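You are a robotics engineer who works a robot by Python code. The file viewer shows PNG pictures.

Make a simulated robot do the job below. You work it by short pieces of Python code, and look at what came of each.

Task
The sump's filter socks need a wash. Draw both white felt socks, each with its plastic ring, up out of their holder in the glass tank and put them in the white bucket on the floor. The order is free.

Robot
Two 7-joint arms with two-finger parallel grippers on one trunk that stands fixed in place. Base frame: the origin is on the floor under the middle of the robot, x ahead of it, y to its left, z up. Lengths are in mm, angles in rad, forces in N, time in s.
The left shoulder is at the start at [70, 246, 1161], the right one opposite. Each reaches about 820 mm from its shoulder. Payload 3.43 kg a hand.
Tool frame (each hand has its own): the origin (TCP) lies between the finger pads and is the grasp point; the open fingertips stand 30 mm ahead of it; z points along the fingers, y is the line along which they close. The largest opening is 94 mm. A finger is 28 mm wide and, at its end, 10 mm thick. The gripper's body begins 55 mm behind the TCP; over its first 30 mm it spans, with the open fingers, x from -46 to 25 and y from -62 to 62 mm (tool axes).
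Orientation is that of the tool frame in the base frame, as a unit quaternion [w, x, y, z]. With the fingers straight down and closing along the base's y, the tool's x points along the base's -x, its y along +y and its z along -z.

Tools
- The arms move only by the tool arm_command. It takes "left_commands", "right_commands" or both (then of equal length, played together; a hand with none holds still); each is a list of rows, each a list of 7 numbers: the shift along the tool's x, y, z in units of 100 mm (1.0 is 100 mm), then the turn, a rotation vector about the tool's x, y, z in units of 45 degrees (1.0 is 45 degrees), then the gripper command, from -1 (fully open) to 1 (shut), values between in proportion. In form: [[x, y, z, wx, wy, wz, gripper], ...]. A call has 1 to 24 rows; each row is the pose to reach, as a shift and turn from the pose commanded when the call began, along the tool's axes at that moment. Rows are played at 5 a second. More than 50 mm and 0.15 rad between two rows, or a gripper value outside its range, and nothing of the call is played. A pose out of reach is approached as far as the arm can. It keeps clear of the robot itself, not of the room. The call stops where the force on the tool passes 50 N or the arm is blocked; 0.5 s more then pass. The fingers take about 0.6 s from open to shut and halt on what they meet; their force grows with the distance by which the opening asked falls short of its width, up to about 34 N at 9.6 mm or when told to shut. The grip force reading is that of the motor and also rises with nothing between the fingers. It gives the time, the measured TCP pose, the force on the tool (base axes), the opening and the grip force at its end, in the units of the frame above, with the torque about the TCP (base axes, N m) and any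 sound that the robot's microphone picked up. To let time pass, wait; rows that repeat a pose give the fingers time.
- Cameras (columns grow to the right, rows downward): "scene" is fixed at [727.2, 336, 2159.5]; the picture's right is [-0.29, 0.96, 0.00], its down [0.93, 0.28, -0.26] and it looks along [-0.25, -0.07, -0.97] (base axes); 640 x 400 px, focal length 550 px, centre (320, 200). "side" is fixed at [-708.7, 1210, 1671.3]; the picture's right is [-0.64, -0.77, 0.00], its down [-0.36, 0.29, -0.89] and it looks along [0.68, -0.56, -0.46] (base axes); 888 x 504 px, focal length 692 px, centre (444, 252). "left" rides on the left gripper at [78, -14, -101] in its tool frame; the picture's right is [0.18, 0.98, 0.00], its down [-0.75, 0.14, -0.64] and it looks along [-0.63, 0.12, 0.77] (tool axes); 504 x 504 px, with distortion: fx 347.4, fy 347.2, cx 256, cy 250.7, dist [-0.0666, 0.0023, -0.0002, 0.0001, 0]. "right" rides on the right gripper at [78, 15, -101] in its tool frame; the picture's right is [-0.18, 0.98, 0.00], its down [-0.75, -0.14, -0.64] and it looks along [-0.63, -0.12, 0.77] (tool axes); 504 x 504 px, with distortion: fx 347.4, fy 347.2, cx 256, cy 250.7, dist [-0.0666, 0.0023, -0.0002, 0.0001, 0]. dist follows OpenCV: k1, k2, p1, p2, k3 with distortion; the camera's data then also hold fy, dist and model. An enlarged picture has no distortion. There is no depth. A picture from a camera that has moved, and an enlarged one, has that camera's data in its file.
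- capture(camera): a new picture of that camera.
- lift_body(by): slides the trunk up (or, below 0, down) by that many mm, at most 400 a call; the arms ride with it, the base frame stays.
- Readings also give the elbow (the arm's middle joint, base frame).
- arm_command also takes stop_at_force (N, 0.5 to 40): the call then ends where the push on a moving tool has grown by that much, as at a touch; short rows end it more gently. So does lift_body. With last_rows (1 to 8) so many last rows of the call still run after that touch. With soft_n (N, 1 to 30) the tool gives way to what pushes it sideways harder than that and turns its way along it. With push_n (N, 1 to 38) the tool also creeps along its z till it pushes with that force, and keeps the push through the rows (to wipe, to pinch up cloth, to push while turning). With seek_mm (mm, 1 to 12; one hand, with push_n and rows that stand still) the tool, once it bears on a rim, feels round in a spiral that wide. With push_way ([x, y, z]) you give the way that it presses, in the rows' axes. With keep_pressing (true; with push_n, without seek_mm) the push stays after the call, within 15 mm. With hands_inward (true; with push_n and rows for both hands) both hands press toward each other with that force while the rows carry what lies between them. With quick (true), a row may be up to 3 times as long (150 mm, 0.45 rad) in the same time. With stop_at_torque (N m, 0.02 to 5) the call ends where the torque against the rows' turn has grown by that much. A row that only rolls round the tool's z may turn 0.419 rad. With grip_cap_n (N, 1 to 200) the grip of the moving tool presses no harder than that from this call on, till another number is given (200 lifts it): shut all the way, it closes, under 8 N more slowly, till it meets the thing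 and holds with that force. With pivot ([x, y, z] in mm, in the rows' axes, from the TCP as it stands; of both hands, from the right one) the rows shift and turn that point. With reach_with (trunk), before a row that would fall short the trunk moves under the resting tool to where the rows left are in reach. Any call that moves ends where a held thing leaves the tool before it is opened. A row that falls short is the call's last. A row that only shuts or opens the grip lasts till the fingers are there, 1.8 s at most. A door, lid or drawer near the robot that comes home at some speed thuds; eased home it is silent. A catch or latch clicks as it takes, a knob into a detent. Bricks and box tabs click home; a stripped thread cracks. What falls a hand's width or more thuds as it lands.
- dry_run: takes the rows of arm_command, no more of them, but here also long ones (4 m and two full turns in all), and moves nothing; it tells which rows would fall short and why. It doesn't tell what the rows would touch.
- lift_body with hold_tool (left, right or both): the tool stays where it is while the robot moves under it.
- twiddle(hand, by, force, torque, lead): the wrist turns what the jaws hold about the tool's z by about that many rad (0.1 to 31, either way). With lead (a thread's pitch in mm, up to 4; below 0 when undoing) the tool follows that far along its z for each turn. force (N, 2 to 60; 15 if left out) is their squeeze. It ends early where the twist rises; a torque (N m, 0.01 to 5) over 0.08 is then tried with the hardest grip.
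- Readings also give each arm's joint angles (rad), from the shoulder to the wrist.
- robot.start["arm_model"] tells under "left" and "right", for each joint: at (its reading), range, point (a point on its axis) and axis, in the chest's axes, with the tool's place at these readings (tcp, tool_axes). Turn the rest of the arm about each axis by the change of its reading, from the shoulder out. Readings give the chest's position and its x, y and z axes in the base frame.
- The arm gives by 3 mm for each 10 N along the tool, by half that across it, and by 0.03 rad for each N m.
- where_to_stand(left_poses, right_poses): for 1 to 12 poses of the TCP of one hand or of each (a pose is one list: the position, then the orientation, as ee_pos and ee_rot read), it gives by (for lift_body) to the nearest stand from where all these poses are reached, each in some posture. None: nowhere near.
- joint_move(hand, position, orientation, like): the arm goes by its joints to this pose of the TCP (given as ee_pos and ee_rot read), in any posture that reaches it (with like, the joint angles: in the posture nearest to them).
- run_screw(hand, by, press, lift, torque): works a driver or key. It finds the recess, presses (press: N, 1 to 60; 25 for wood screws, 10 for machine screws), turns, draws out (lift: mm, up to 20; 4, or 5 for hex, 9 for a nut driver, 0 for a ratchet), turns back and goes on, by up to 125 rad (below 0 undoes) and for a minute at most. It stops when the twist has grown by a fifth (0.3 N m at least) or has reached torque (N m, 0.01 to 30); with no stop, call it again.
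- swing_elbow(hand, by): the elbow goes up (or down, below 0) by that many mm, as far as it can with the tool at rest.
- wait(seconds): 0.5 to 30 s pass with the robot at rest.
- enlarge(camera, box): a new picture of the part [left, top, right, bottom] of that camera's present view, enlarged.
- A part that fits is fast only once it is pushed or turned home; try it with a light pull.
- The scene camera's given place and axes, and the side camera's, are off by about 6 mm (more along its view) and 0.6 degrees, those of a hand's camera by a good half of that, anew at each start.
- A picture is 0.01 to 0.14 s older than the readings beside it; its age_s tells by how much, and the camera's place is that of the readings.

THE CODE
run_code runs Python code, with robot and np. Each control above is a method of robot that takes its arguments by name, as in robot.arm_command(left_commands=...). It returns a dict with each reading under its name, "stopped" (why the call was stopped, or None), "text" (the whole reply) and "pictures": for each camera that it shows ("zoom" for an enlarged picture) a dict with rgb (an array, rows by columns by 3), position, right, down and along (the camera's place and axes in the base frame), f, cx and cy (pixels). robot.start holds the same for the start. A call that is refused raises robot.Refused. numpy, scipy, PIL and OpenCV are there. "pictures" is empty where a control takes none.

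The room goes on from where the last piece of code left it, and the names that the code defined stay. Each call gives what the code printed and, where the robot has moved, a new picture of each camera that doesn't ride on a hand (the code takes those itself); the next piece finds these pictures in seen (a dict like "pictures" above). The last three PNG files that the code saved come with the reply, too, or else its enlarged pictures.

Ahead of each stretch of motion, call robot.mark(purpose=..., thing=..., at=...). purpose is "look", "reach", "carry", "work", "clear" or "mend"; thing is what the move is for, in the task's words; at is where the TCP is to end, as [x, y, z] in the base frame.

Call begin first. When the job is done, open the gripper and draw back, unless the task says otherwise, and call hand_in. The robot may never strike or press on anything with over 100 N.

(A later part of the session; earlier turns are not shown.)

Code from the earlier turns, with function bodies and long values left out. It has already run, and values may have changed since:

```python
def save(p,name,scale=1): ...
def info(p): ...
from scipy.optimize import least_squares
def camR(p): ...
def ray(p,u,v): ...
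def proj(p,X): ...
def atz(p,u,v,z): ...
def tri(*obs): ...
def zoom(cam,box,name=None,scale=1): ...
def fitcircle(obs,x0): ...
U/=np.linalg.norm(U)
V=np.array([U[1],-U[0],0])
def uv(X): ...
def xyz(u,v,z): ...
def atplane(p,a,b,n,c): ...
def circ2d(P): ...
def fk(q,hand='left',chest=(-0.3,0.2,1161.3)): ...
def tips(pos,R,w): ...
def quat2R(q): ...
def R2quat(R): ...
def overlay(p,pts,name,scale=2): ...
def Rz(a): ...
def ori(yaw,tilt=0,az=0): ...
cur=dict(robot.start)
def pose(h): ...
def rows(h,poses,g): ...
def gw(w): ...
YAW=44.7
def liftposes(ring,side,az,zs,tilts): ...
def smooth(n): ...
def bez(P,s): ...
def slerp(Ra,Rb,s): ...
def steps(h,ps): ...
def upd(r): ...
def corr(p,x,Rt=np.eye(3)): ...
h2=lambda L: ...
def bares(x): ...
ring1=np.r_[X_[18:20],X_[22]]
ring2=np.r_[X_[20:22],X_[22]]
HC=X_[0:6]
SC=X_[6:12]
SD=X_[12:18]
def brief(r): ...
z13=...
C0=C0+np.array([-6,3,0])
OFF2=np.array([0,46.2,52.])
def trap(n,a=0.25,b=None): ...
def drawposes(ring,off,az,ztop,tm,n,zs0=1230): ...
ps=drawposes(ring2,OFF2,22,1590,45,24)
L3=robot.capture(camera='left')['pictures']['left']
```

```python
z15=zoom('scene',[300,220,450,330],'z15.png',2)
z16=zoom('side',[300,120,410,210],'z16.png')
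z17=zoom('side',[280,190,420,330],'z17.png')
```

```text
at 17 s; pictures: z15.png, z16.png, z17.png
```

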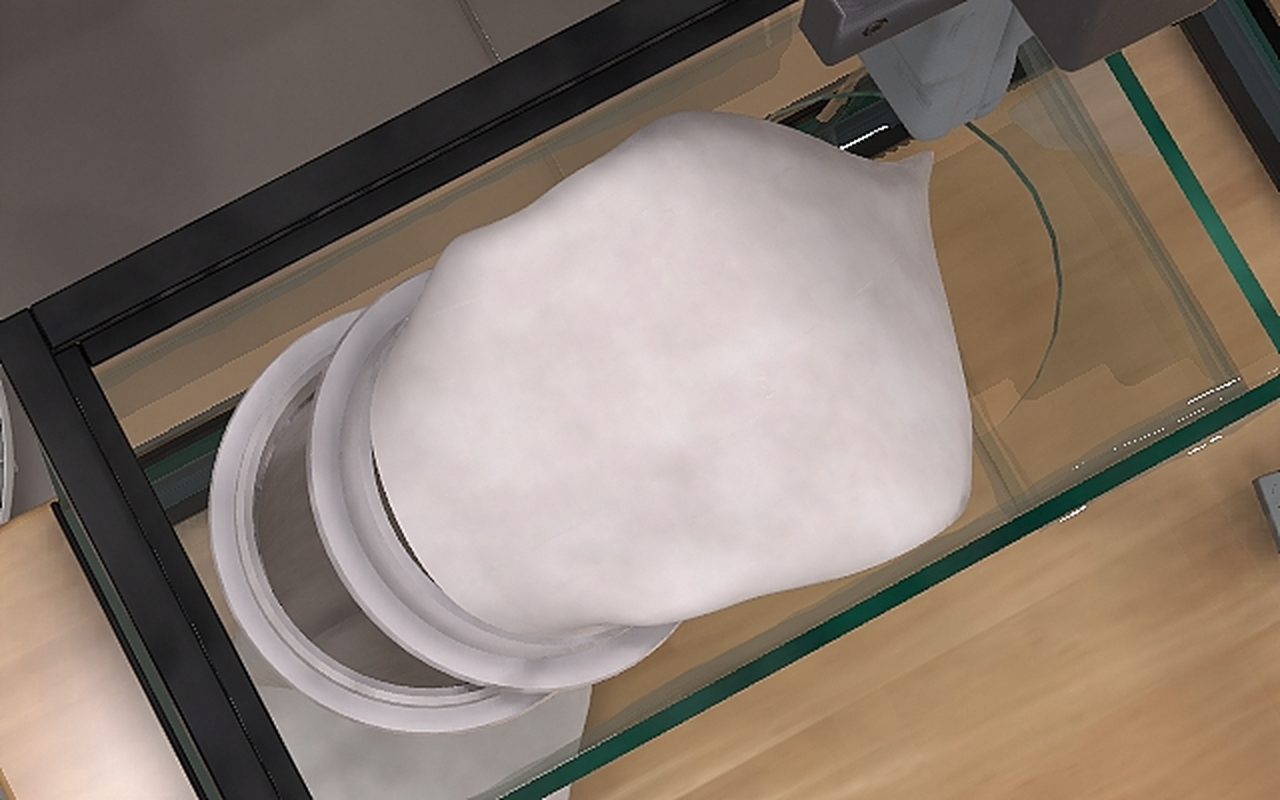

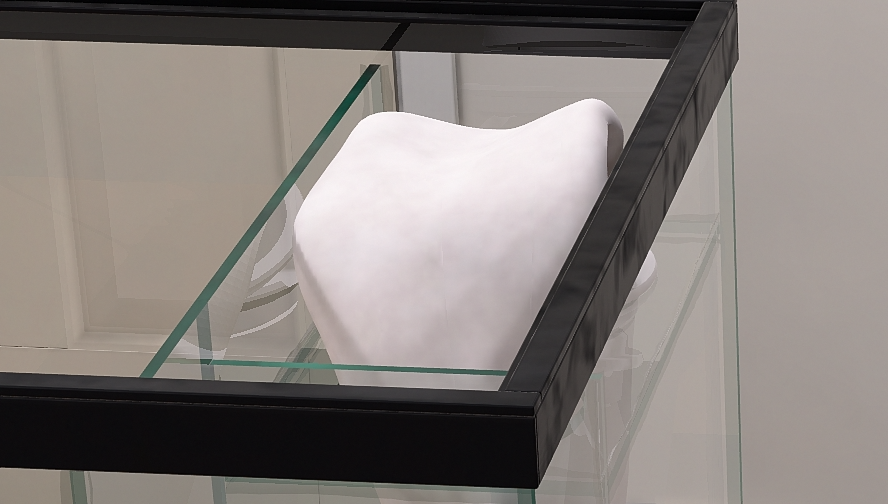

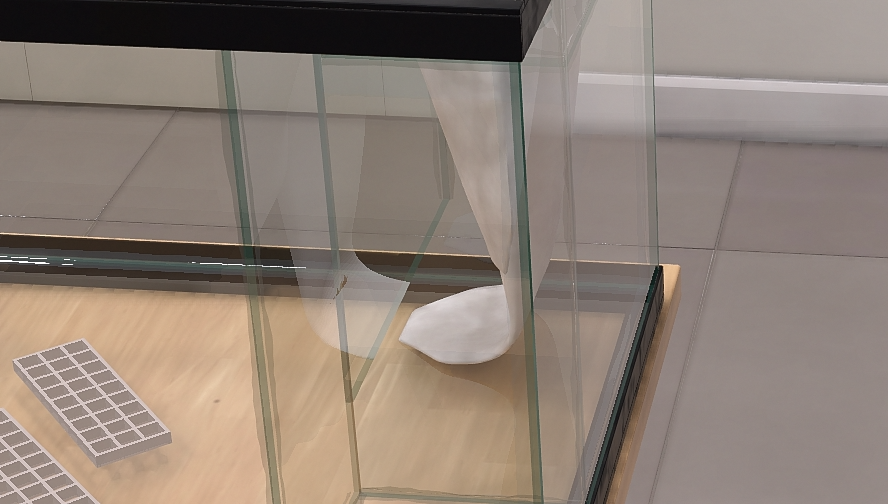

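```python
s15=corr(z15,SC);s16=corr(z16,SD)
fl=h2([(432,270),(385,296),(345,337),(318,392),(308,455),(318,520),(350,585),(400,640),(460,675),(530,690),(600,680),(650,653),(682,622)])
col=h2([(372,445),(385,500),(405,542),(437,583)])
def nrm(a,b): 
    n=a*U+b*V+np.array([0,0,1.]);return n/np.linalg.norm(n)
def cres(p,pts,c,n,r):
    out=[]
    for u,v in pts:
        o,d=ray(p,u,v);X=o+d*((c-o)@n)/(d@n);out.append(np.linalg.norm(X-c)-r)
    return out
for a0 in (-.6,.6):
    s=least_squares(lambda x:cres(s15,fl,x[:3],nrm(*x[3:5]),57.6),[*xyz(105,90,1115),a0,0])
    n=nrm(*s.x[3:]);print(uv(s.x[:3]),s.x[3:],np.degrees(np.arccos(n[2])),np.round(s.fun,1))
def tuv(*o):
    X,e=tri(*o);return uv(X),e
print('hump wall',tuv((s15,690/2,130/2),(s16,595,103)),tuv((s15,465/2,250/2),(s16,595,103)))
print('hump baffle',tuv((s15,950/2,510/2),(s16,296,228)),tuv((s15,640/2,610/2),(s16,372,118)))
print('tip',uv(atplane(corr(z17,SD),503,272,U,225)),tuv((s15,932/2,152/2),(corr(z17,SD),503,272)))
for v in [(490,128),(375,112),(595,99),(296,228)]:
    print(v,[uv(atplane(s16,*v,U,u)).tolist() for u in (100,130,160,190,220)])
```

```text
[ 107.5   85.8 1095.6] [-0.59032113  0.14572578] 31.30135705480808 [ 0.1 -0.1 -0.1 -0.1  0.2  0.1 -0.2 -0.  -0.   0.   0.1 -0.  -0.1]
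[ 109.7   85.4 1095.9] [ 0.30092073 -0.0070742 ] 16.75199807823772 [ 0.1 -0.1 -0.1 -0.1  0.2  0.1 -0.2 -0.1 -0.   0.   0.1 -0.  -0.1]
hump wall (array([ 175.1,   34.6, 1186.2]), [3.1, 3.1]) (array([ 115.9,   39.5, 1167.3]), [3.5, 3.5])
hump baffle (array([ 196.2,  148.2, 1138.4]), [1.3, 1.3]) (array([ 112.8,  134.9, 1156.4]), [2.1, 2.1])
tip [225.   71.8 893.3] (array([291.1,  52. , 930.9]), [4.4, 4.4])
(490, 128) [[100.0, 90.8, 1149.2], [130.0, 84.1, 1159.5], [160.0, 77.3, 1169.8], [190.0, 70.5, 1180.2], [220.0, 63.8, 1190.5]]
(375, 112) [[100.0, 139.0, 1154.5], [130.0, 131.3, 1164.7], [160.0, 123.6, 1175.0], [190.0, 115.9, 1185.2], [220.0, 108.2, 1195.4]]
(595, 99) [[100.0, 46.1, 1163.1], [130.0, 40.2, 1173.2], [160.0, 34.3, 1183.2], [190.0, 28.4, 1193.3], [220.0, 22.6, 1203.3]]
(296, 228) [[100.0, 176.7, 1102.3], [130.0, 168.2, 1113.5], [160.0, 159.8, 1124.8], [190.0, 151.3, 1136.1], [220.0, 142.9, 1147.3]]
at 17 s; pictures: none, as the robot has not moved
```

```python
p0,Ra=pose('left');tgt=xyz(135,84,1255)
robot.mark(purpose='mend',thing='first filter sock, which slipped onto the holder',at=[float(x) for x in tgt])
ss=smooth(9)
ps=[(bez([p0,tgt],s),slerp(Ra,ori(YAW),s)) for s in ss]
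r=brief(robot.arm_command(left_commands=rows('left',ps,[1-2*min(1,s/.7) for s in ss])))
PL4=pose('left')
L4=robot.capture(camera='left')['pictures']['left'];save(L4,'l4.png',2)
Z4=zoom('left',[100,0,400,260],'lz4.png',2)
z18=zoom('side',[300,140,360,195],'z18.png')
```

```text
time_s: 19.5
left_ee_pos: [571.0, 394.4, 1254.4]
left_ee_rot: [-0.001, -0.38, 0.925, 0.0]
left_force: [-0.4, -0.6, 0.1]
left_wrist_torque: [-0.02, 0.04, 0.0]
left_width: 93.8
left_grasp_force: 0.0
left_joint angles: [2.395, -0.143, -0.731, 1.155, 1.112, -1.765, 0.745]
left_elbow: [280.4, 224.5, 1452.6]
trunk travel left (down, up): [-838.0, 2.0]
chest position: [0.1, -0.1, 1258.3]
at 20 s; pictures: scene, side, l4.png, lz4.png, z18.png
```

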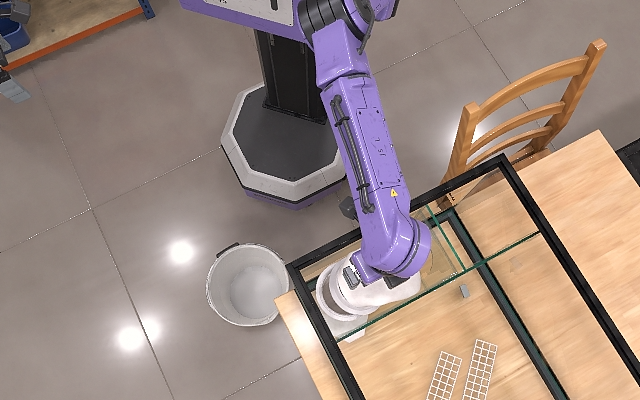

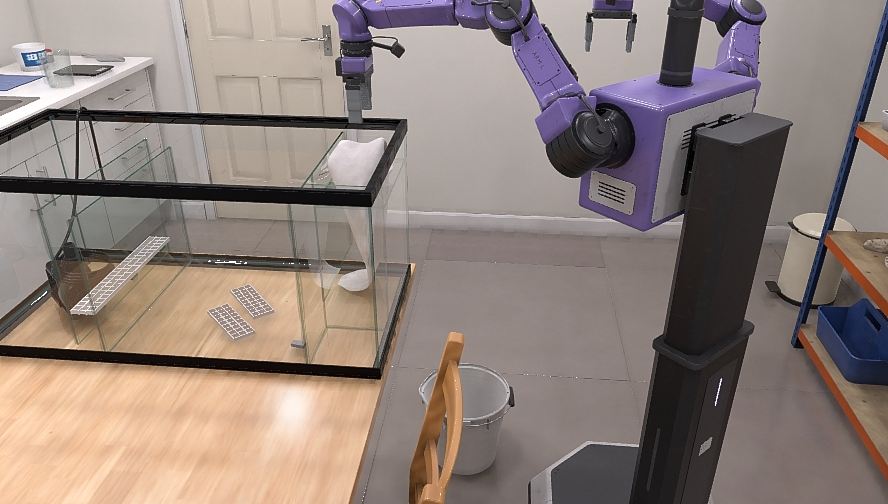

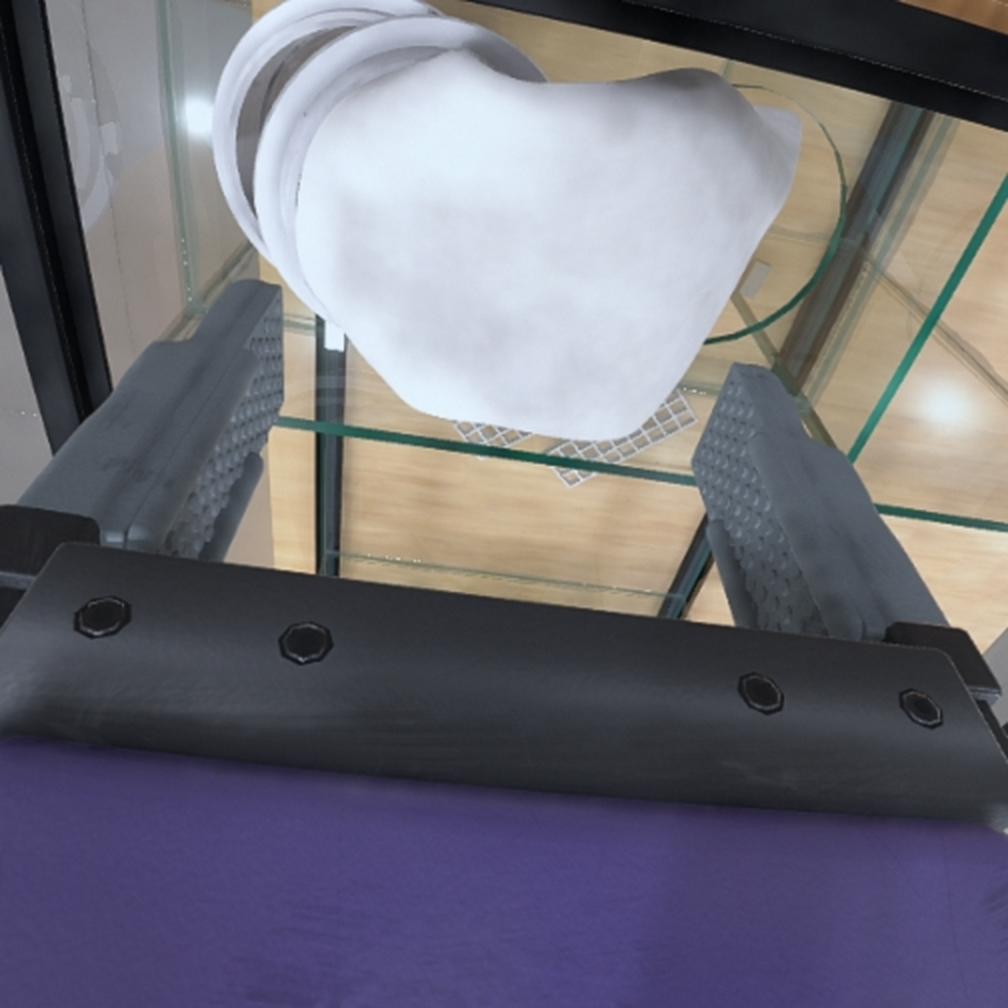

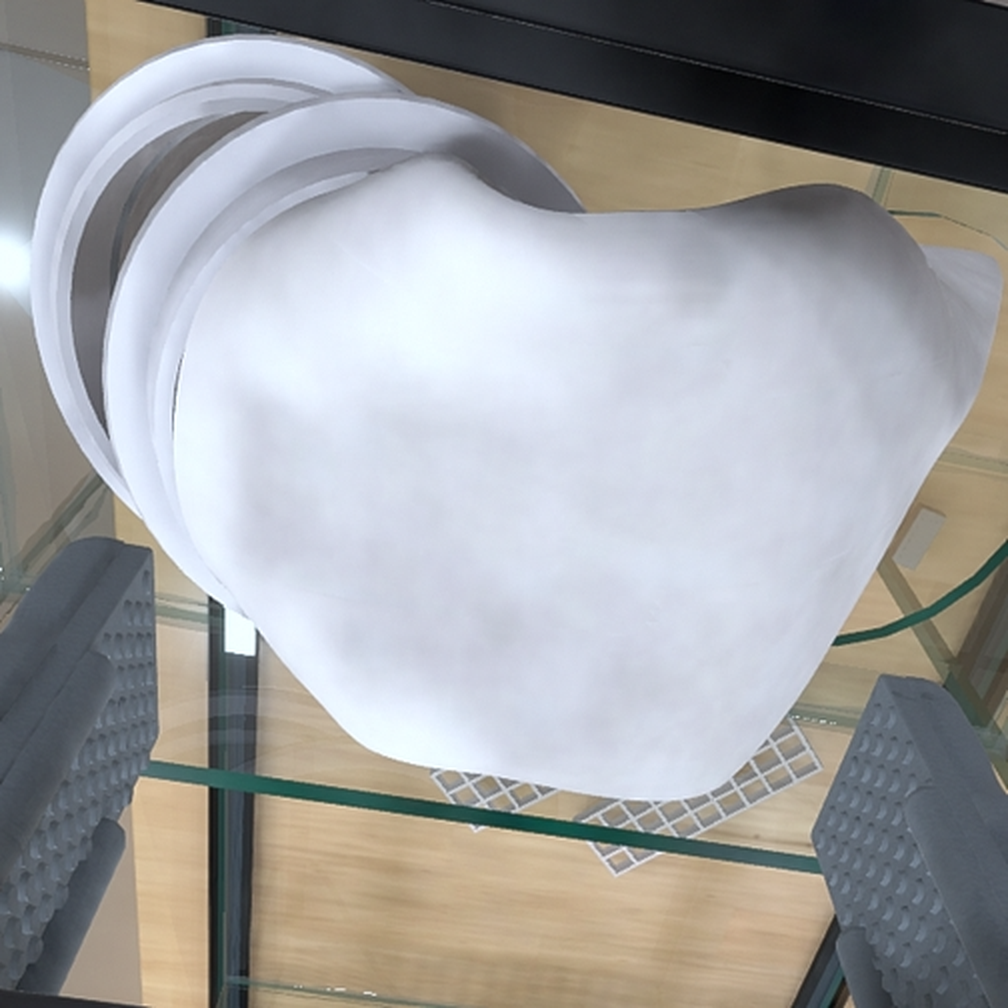

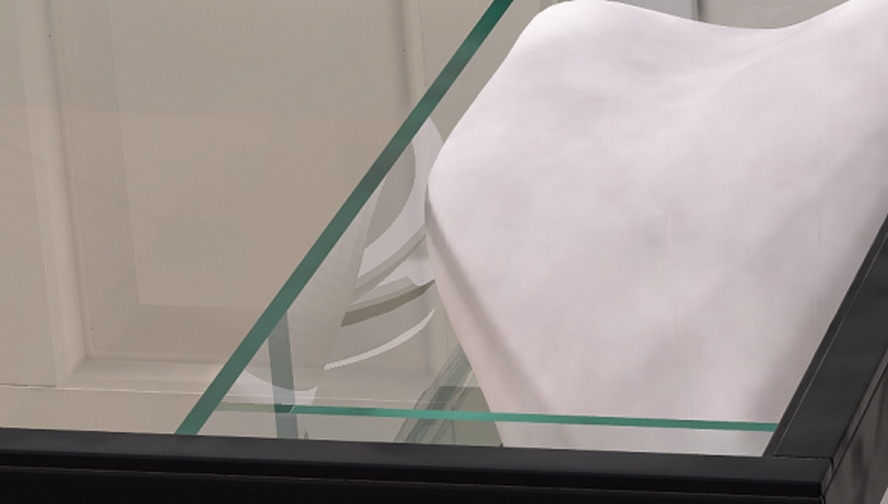

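```python
c4=corr(Z4,HC,PL4[1])
fl4=h2([(585,210),(540,158),(470,113),(380,92),(290,103),(215,143),(150,210),(112,300),(103,390),(120,470),(160,545),(225,603)])
sk4=h2([(375,170),(310,187),(250,222),(200,295),(176,380),(173,425)])
for a0 in (-.6,.4):
    s=least_squares(lambda x:cres(s15,fl,x[:3],nrm(*x[3:5]),x[5])+cres(c4,fl4,x[:3],nrm(*x[3:5]),x[5]),[*xyz(105,90,1115),a0,0,57.5])
    n=nrm(*s.x[3:5]);print(uv(s.x[:3]),s.x[3:],np.degrees(np.arccos(n[2])),np.round(s.fun,1))
cf=s.x[:3];nf=n
s=least_squares(lambda x:cres(s15,col,cf+x[0]*nf,nf,x[1])+cres(c4,sk4,cf+x[0]*nf,nf,x[1]),[18,46]);print(s.x,np.round(s.fun,1))
print('ring-side hump',tuv((s15,455/2,240/2),(c4,440/2,155/2)))
print('wall hump',tuv((s15,690/2,112/2),(c4,830/2,184/2)))
print('baffle hump',tuv((s15,950/2,525/2),(c4,715/2,793/2)))
print('baffle ring hump',tuv((s15,640/2,625/2),(c4,375/2,752/2)))
l4=corr(L4,HC,PL4[1])
hole=h2([(760,86),(820,122),(845,195),(830,255),(795,302),(740,334),(708,341)])
P=np.array([atz(l4,u,v,1075) for u,v in hole]);c,e=circ2d(P);print('hole',uv([c[0],c[1],1075]),c[2],e)
# visual hull of the arch
from matplotlib.path import Path
```

```text
[ 107.9   85.8 1104. ] [ 0.33935948 -0.00713824 57.21859916] 18.74898747099214 [ 0.  -0.5 -0.6 -0.6 -0.3 -0.2 -0.3 -0.2 -0.2 -0.1  0.1  0.2  0.5  0.  -0.1 -0.1  0.   0.4  0.5  0.9  0.6  0.6  0.3 -0.  -1.1]
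[ 107.9   85.8 1104. ] [ 0.33935866 -0.00713853 57.21859694] 18.748945522753687 [ 0.  -0.5 -0.6 -0.6 -0.3 -0.2 -0.3 -0.2 -0.2 -0.1  0.1  0.2  0.5  0.  -0.1 -0.1  0.   0.4  0.5  0.9  0.6  0.6  0.3 -0.  -1.1]
[23.78772729 48.44881471] [-0.7 -0.7 -0.3  0.3  0.9  1.3  1.7  0.3 -1.2 -1.6]
ring-side hump (array([ 115.2,   31.1, 1156.1]), [0.4, 0.4])
wall hump (array([ 188.7,   25.9, 1114.2]), [3.9, 3.9])
baffle hump (array([ 196.3,  149.9, 1132.8]), [1.2, 1.2])
baffle ring hump (array([ 113.2,  136.7, 1156.9]), [2.8, 2.8])
hole [ 221.    81.8 1075. ] 51.2 0.12
Traceback (most recent call last):
  File "code18", line 18, in <module>
    from matplotlib.path import Path
ModuleNotFoundError: No module named 'matplotlib'
at 20 s; pictures: none, as the robot has not moved
```

```python
for nm,p,pts in [('scene',s15,h2([(935,230),(950,320),(968,400),(970,480)])),('hand',c4,h2([(960,410),(905,510),(860,600),(800,695)]))]:
    for a,b in pts: print(nm,(a*2,b*2),[uv(atz(p,a,b,z)).tolist() for z in (1080,1110,1140)])
```

```text
scene (935.0, 230.0) [[242.5, 79.6, 1080.0], [235.2, 81.7, 1110.0], [227.9, 83.7, 1140.0]]
scene (950.0, 320.0) [[233.7, 102.6, 1080.0], [226.7, 104.1, 1110.0], [219.7, 105.5, 1140.0]]
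scene (968.0, 400.0) [[227.2, 123.5, 1080.0], [220.3, 124.3, 1110.0], [213.5, 125.2, 1140.0]]
scene (970.0, 480.0) [[216.9, 142.1, 1080.0], [210.3, 142.5, 1110.0], [203.8, 142.8, 1140.0]]
hand (960.0, 410.0) [[240.2, 66.9, 1080.0], [227.5, 60.5, 1110.0], [214.8, 54.1, 1140.0]]
hand (905.0, 510.0) [[236.9, 91.9, 1080.0], [224.6, 82.8, 1110.0], [212.2, 73.6, 1140.0]]
hand (860.0, 600.0) [[234.8, 116.8, 1080.0], [222.7, 105.0, 1110.0], [210.6, 93.1, 1140.0]]
hand (800.0, 695.0) [[228.9, 146.9, 1080.0], [217.4, 131.8, 1110.0], [205.9, 116.7, 1140.0]]
at 20 s; pictures: none, as the robot has not moved
```

```python
p0,Ra=pose('left');Rg=ori(YAW)
tg=xyz(181,88,1146)
robot.mark(purpose='mend',thing='first filter sock, by the felt beside its ring',at=[float(x) for x in tg])
ps=[(xyz(*a),Rg) for a in [(143,85,1251),(158,86,1241),(172,87,1226),(179,88,1209),(181,88,1194),(181,88,1183),(181,88,1175),(181,88,1168),(181,88,1162),(181,88,1156),(181,88,1151),(180,88,1146)]]
r=brief(robot.arm_command(left_commands=rows('left',ps,-1)))
PL5=pose('left')
L5=robot.capture(camera='left')['pictures']['left'];save(L5,'l5.png',2)
z19=zoom('side',[300,110,420,210],'z19.png')
z20=zoom('scene',[300,220,450,330],'z20.png',2)
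```

```text
time_s: 22.5
left_ee_pos: [543.9, 431.3, 1146.5]
left_ee_rot: [0.0, -0.38, 0.925, -0.001]
left_force: [-0.4, -0.3, 0.8]
left_wrist_torque: [-0.04, -0.02, 0.0]
left_width: 93.8
left_grasp_force: 0.1
left_joint angles: [2.302, -0.15, -0.756, 1.41, 1.086, -1.422, 0.422]
left_elbow: [299.3, 223.1, 1437.6]
trunk travel left (down, up): [-838.0, 2.0]
chest position: [-0.4, 0.2, 1257.6]
at 24 s; pictures: scene, side, l5.png, z19.png, z20.png
```

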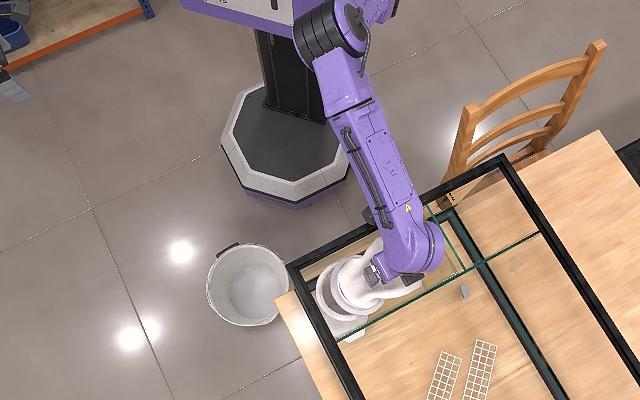

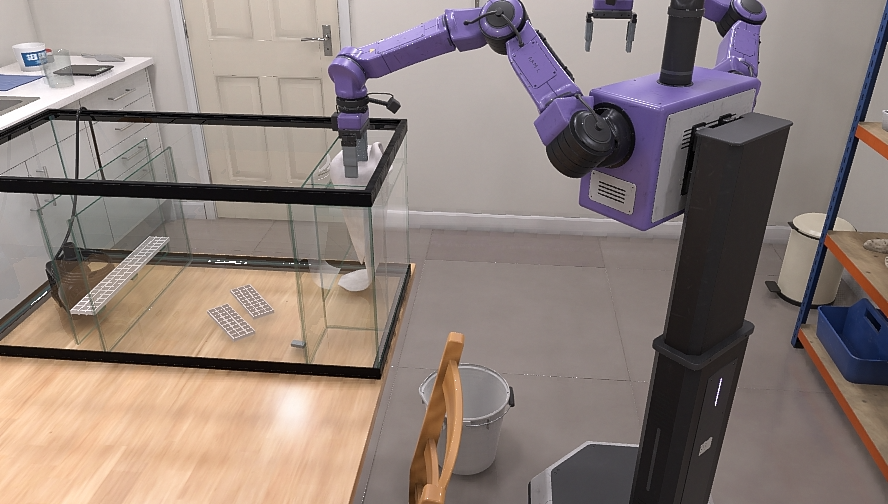

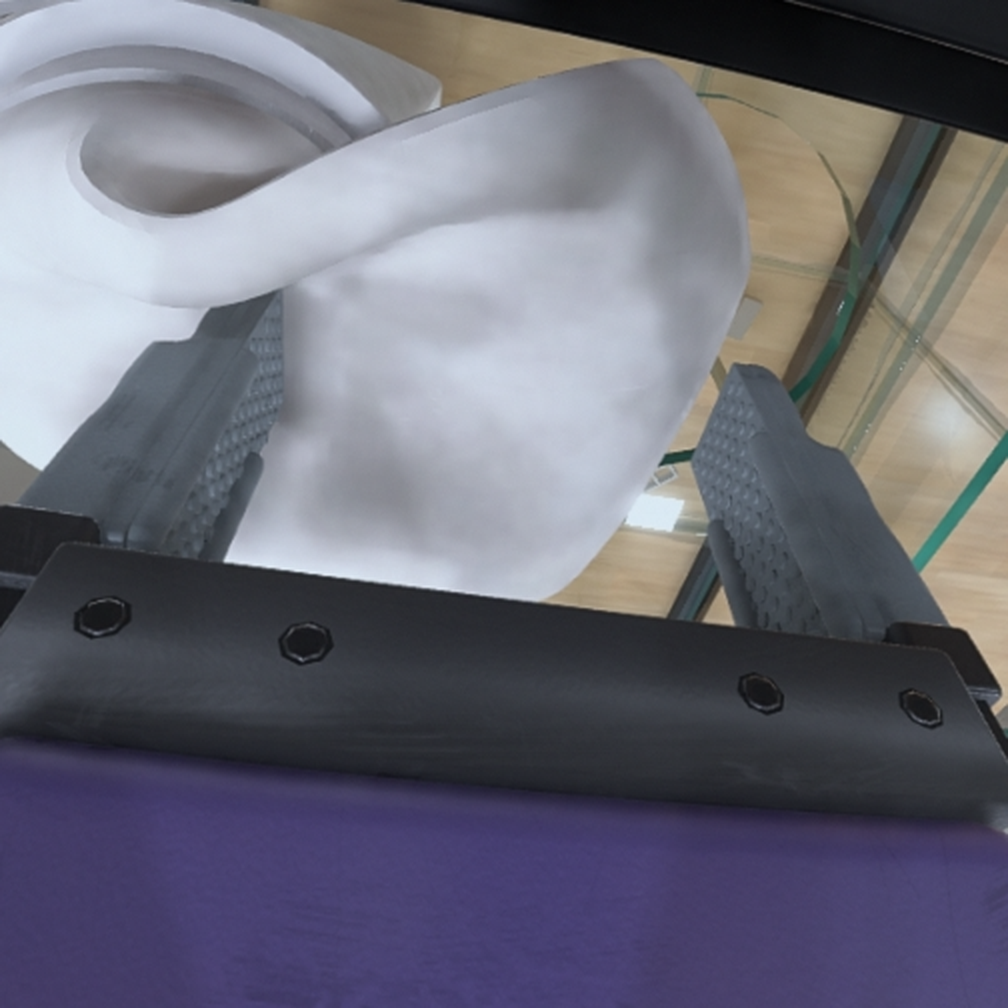

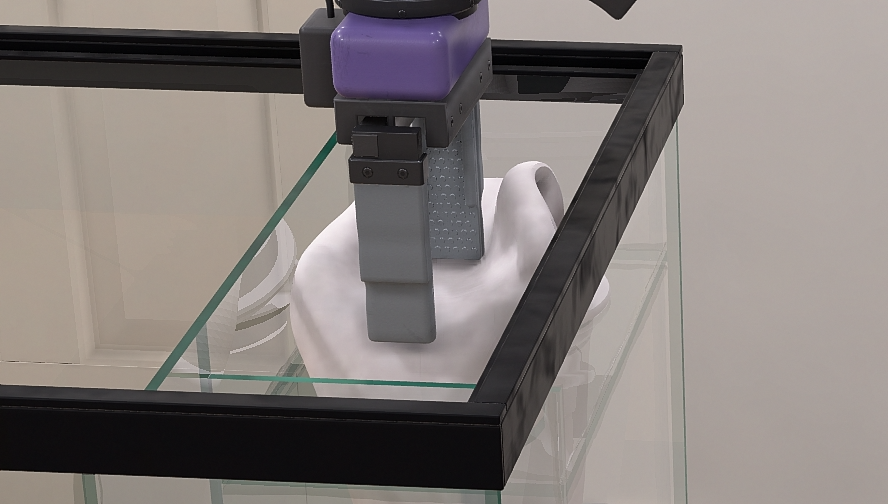

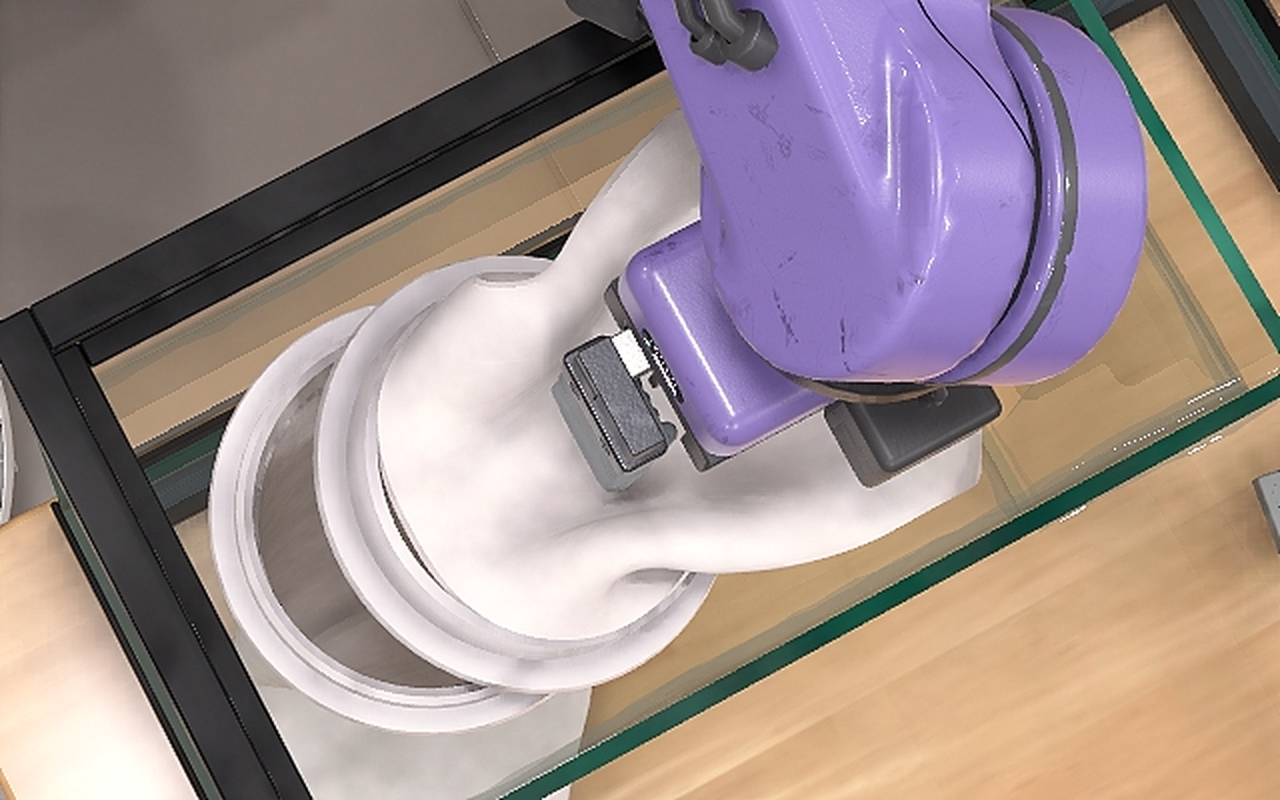

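```python
ps=[(xyz(*a),Rg) for a in [(179,88,1142),(177,87,1138),(175,87,1134),(173,86,1131),(171,86,1128),(170,86,1126),(170,86,1124.5)]]
r=brief(robot.arm_command(left_commands=rows('left',ps,[gw(w) for w in (92,88,84,80,76,74,74)]),stop_at_force=5))
print(uv(cur['left_ee_pos']))
PL5=pose('left')
L5=robot.capture(camera='left')['pictures']['left'];save(L5,'l5.png',2)
z19=zoom('side',[300,110,420,210],'z19.png')
z20=zoom('scene',[300,220,450,330],'z20.png',2)
```

```text
time_s: 25.9
left_ee_pos: [548.1, 421.5, 1124.6]
left_ee_rot: [0.003, -0.381, 0.925, 0.0]
left_force: [0.3, 1.5, 4.1]
left_wrist_torque: [-0.09, -0.07, 0.03]
left_width: 73.5
left_grasp_force: 0.5
left_joint angles: [2.262, -0.18, -0.75, 1.428, 1.117, -1.375, 0.403]
left_elbow: [308.6, 214.4, 1425.8]
trunk travel left (down, up): [-838.0, 2.0]
chest position: [-0.9, 0.2, 1257.9]
[ 170.3   86.2 1124.6]
at 26 s; pictures: scene, side, l5.png, z19.png, z20.png
```

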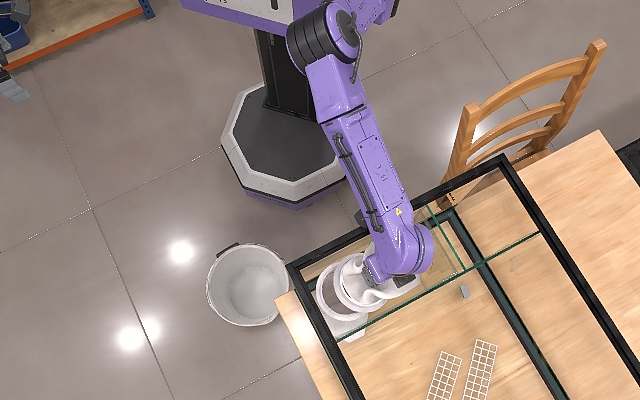

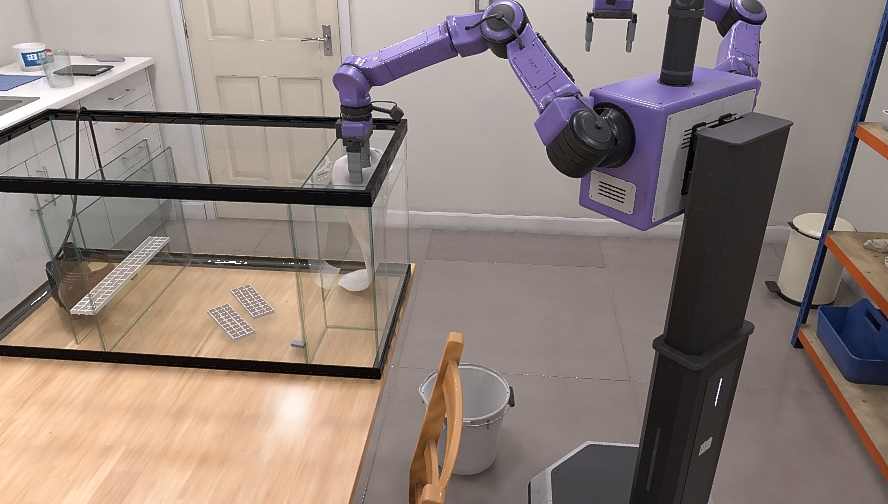

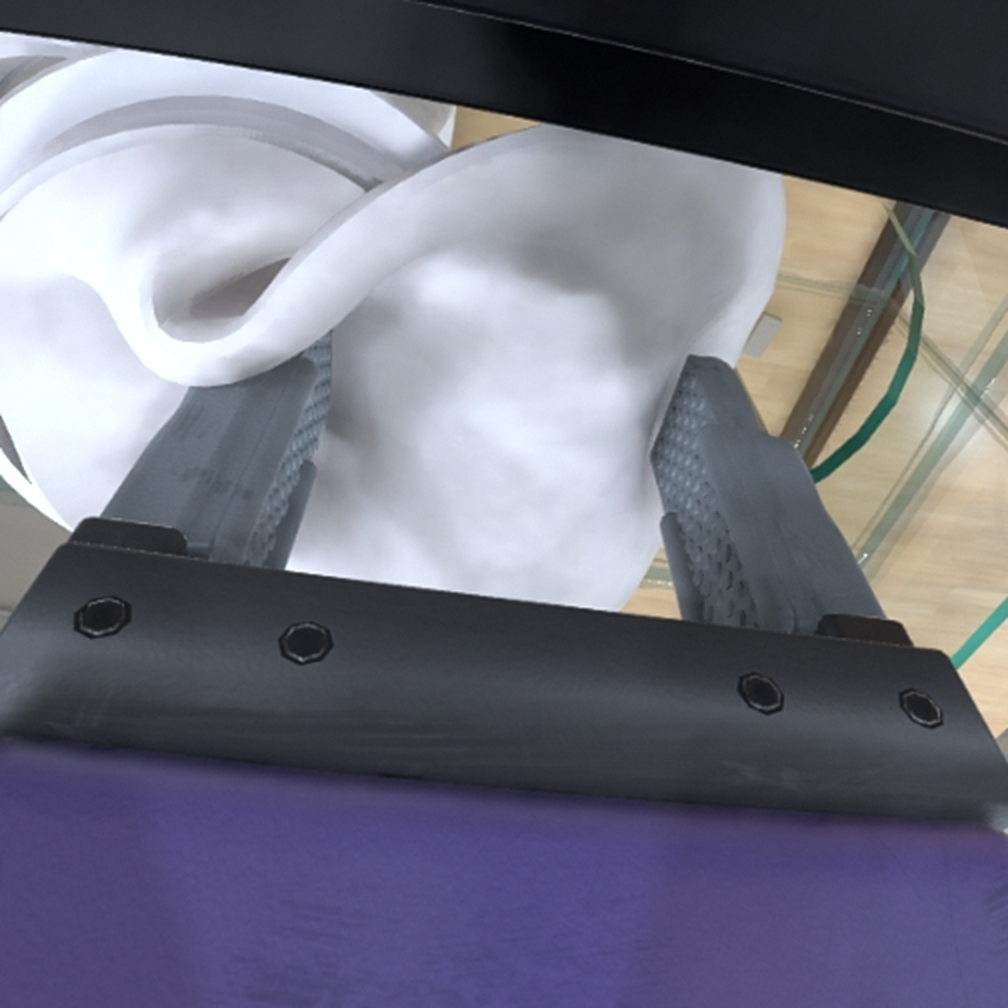

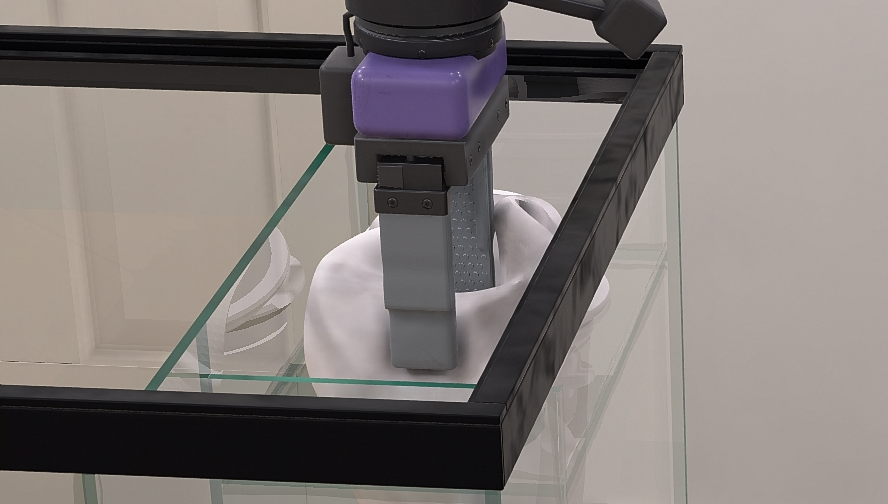

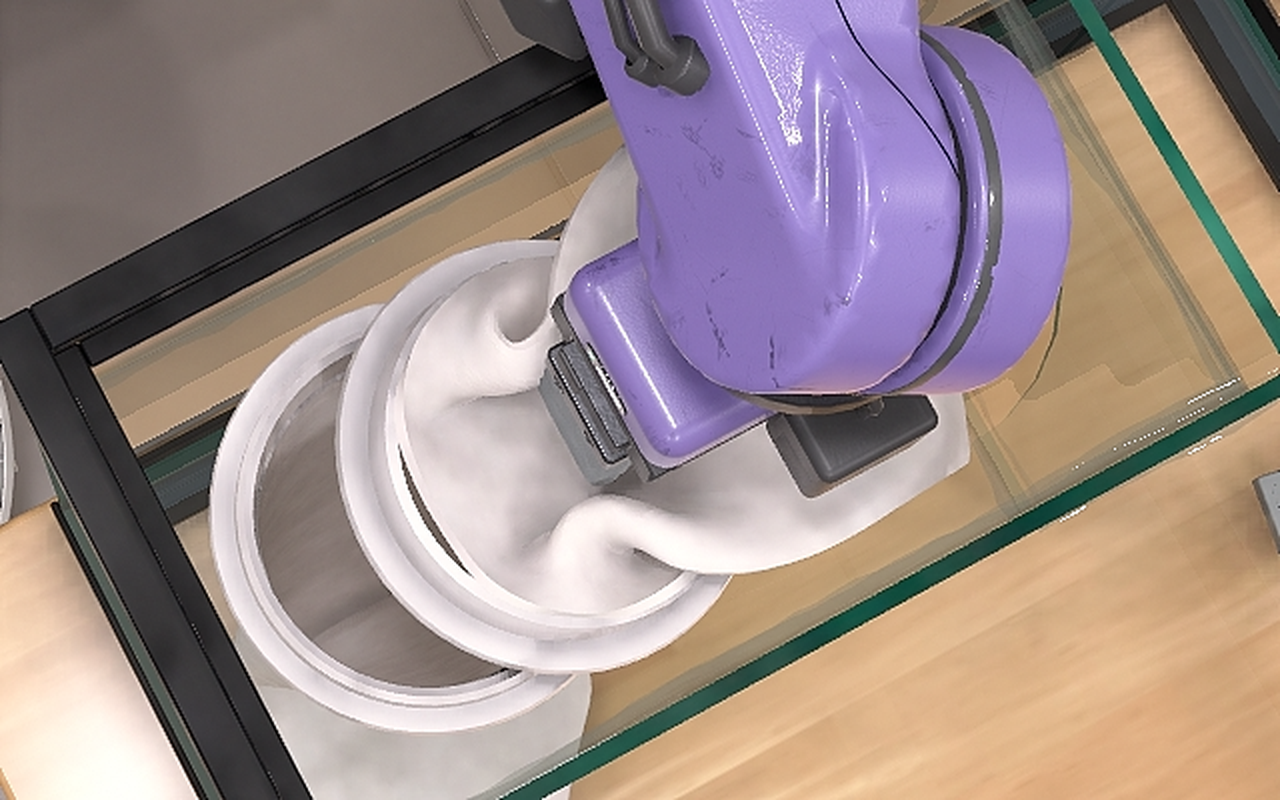

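```python
r=brief(robot.arm_command(left_commands=[[0,y/100,0,0,0,0,g] for y,g in [(-.5,gw(60)),(-1,gw(46)),(-1.5,gw(32)),(-2,gw(20)),(-2,gw(8)),(-2,1)]]))
print(uv(cur['left_ee_pos']))
PL5=pose('left')
L5=robot.capture(camera='left')['pictures']['left'];save(L5,'l5.png',2)
z19=zoom('side',[300,110,420,210],'z19.png')
z20=zoom('scene',[300,220,450,330],'z20.png',2)
```

```text
time_s: 29.9
left_ee_pos: [550.6, 417.7, 1126.4]
left_ee_rot: [0.006, -0.383, 0.924, -0.001]
left_force: [-0.2, 1.3, 6.0]
left_mean force: [-0.32, 0.68, 6.13]
left_wrist_torque: [-0.09, -0.19, 0.02]
left_width: 10.4
left_grasp_force: 31.7
left_joint angles: [2.265, -0.182, -0.747, 1.429, 1.112, -1.368, 0.408]
left_elbow: [301.2, 215.4, 1426.8]
trunk travel left (down, up): [-838.0, 2.0]
chest position: [-0.8, -1.2, 1258.3]
[ 165.8   85.3 1126.4]
at 30 s; pictures: scene, side, l5.png, z19.png, z20.png
```

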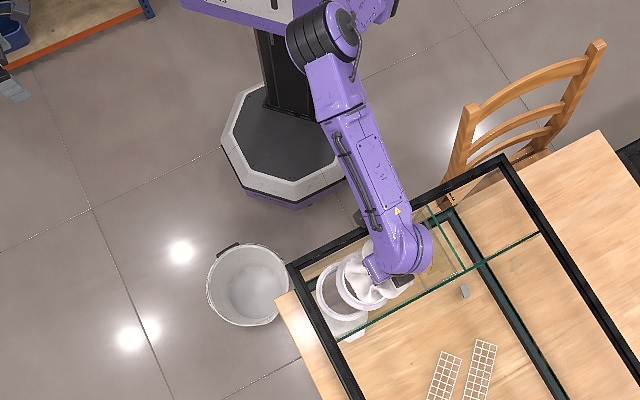

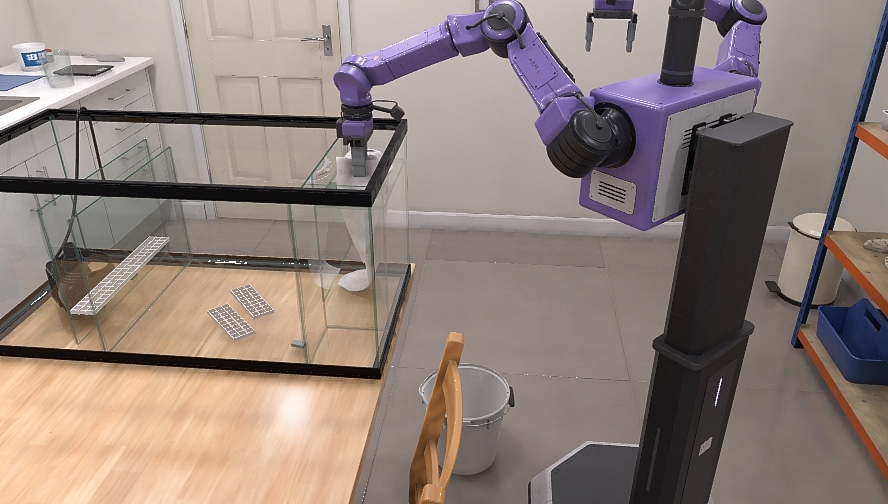

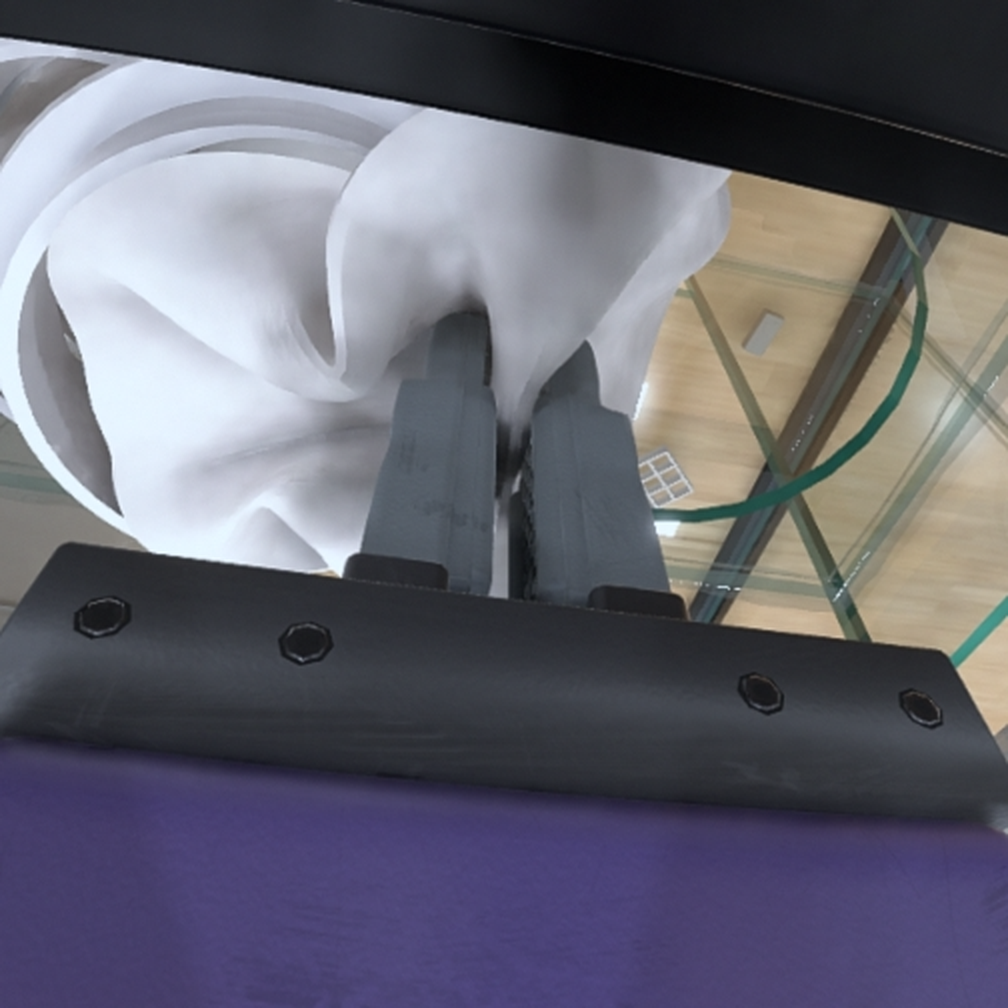

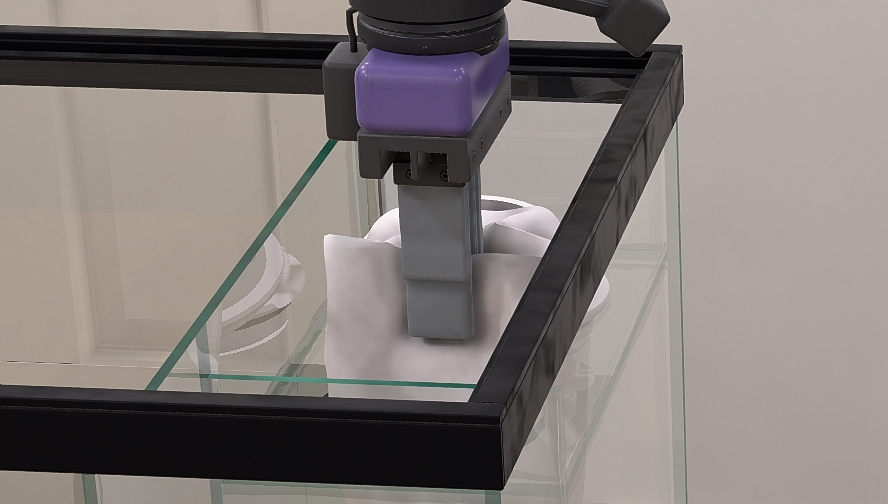

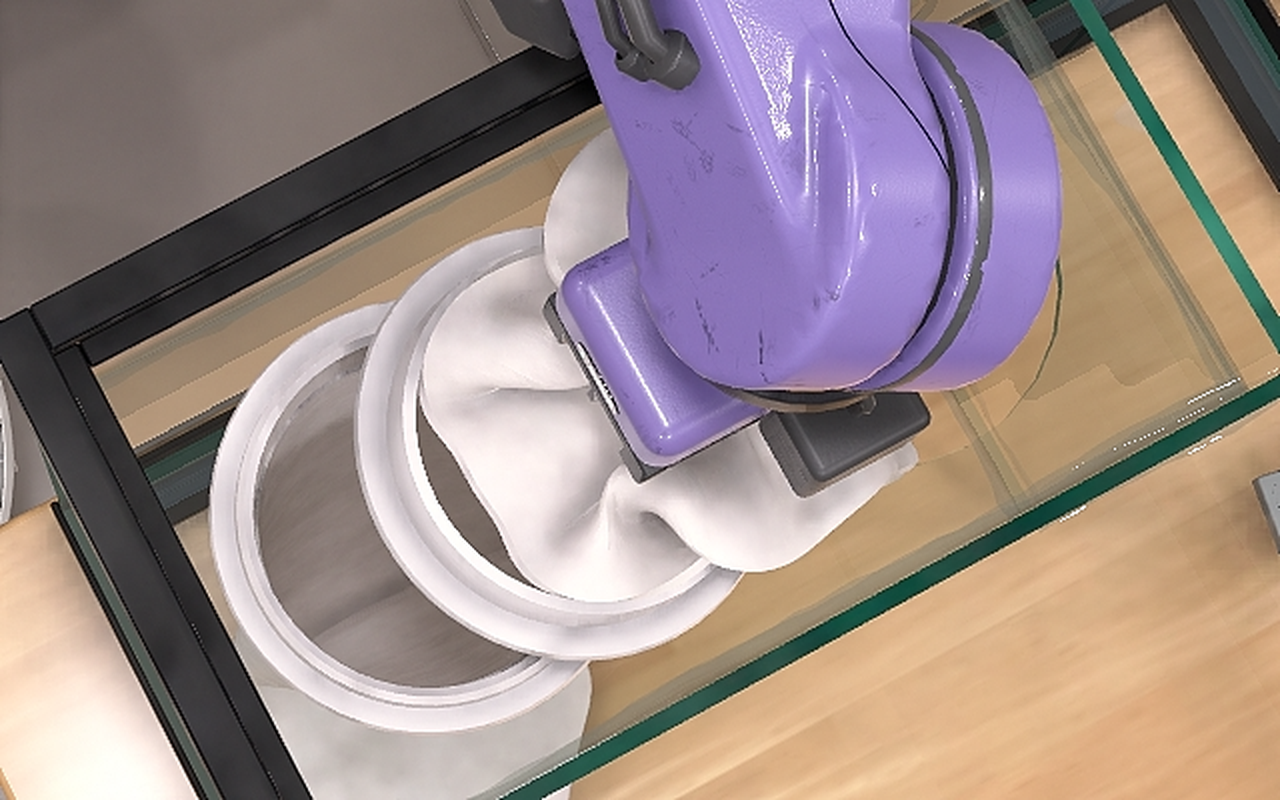

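```python
robot.mark(purpose='work',thing='first filter sock, drawn up out of its holder',at=[float(x) for x in xyz(215,82,1490)])
ps=[(xyz(*a),Rg) for a in [(167,85,1129),(168,85,1134),(170,85,1140),(174,85,1146),(179,84,1152),(185,84,1158),(191,83,1163),(196,83,1168),(200,83,1172),(202,83,1175)]]
r=brief(robot.arm_command(left_commands=rows('left',ps,1)))
print(uv(cur['left_ee_pos']))
L5=robot.capture(camera='left')['pictures']['left'];save(L5,'l5.png',2)
z19=zoom('side',[280,100,440,310],'z19.png')
z20=zoom('scene',[300,210,450,320],'z20.png',2)
```

```text
time_s: 32.4
left_ee_pos: [526.9, 440.8, 1168.0]
left_ee_rot: [-0.007, -0.378, 0.926, -0.004]
left_force: [2.9, -3.1, -8.8]
left_wrist_torque: [-0.17, -0.06, -0.05]
left_width: 7.3
left_grasp_force: 20.3
left_joint angles: [2.356, -0.155, -0.798, 1.45, 1.096, -1.484, 0.394]
left_elbow: [293.3, 222.1, 1448.1]
trunk travel left (down, up): [-838.0, 2.0]
chest position: [3.0, 0.2, 1257.5]
[ 198.9   84.6 1168. ]
at 32 s; pictures: scene, side, l5.png, z19.png, z20.png
```

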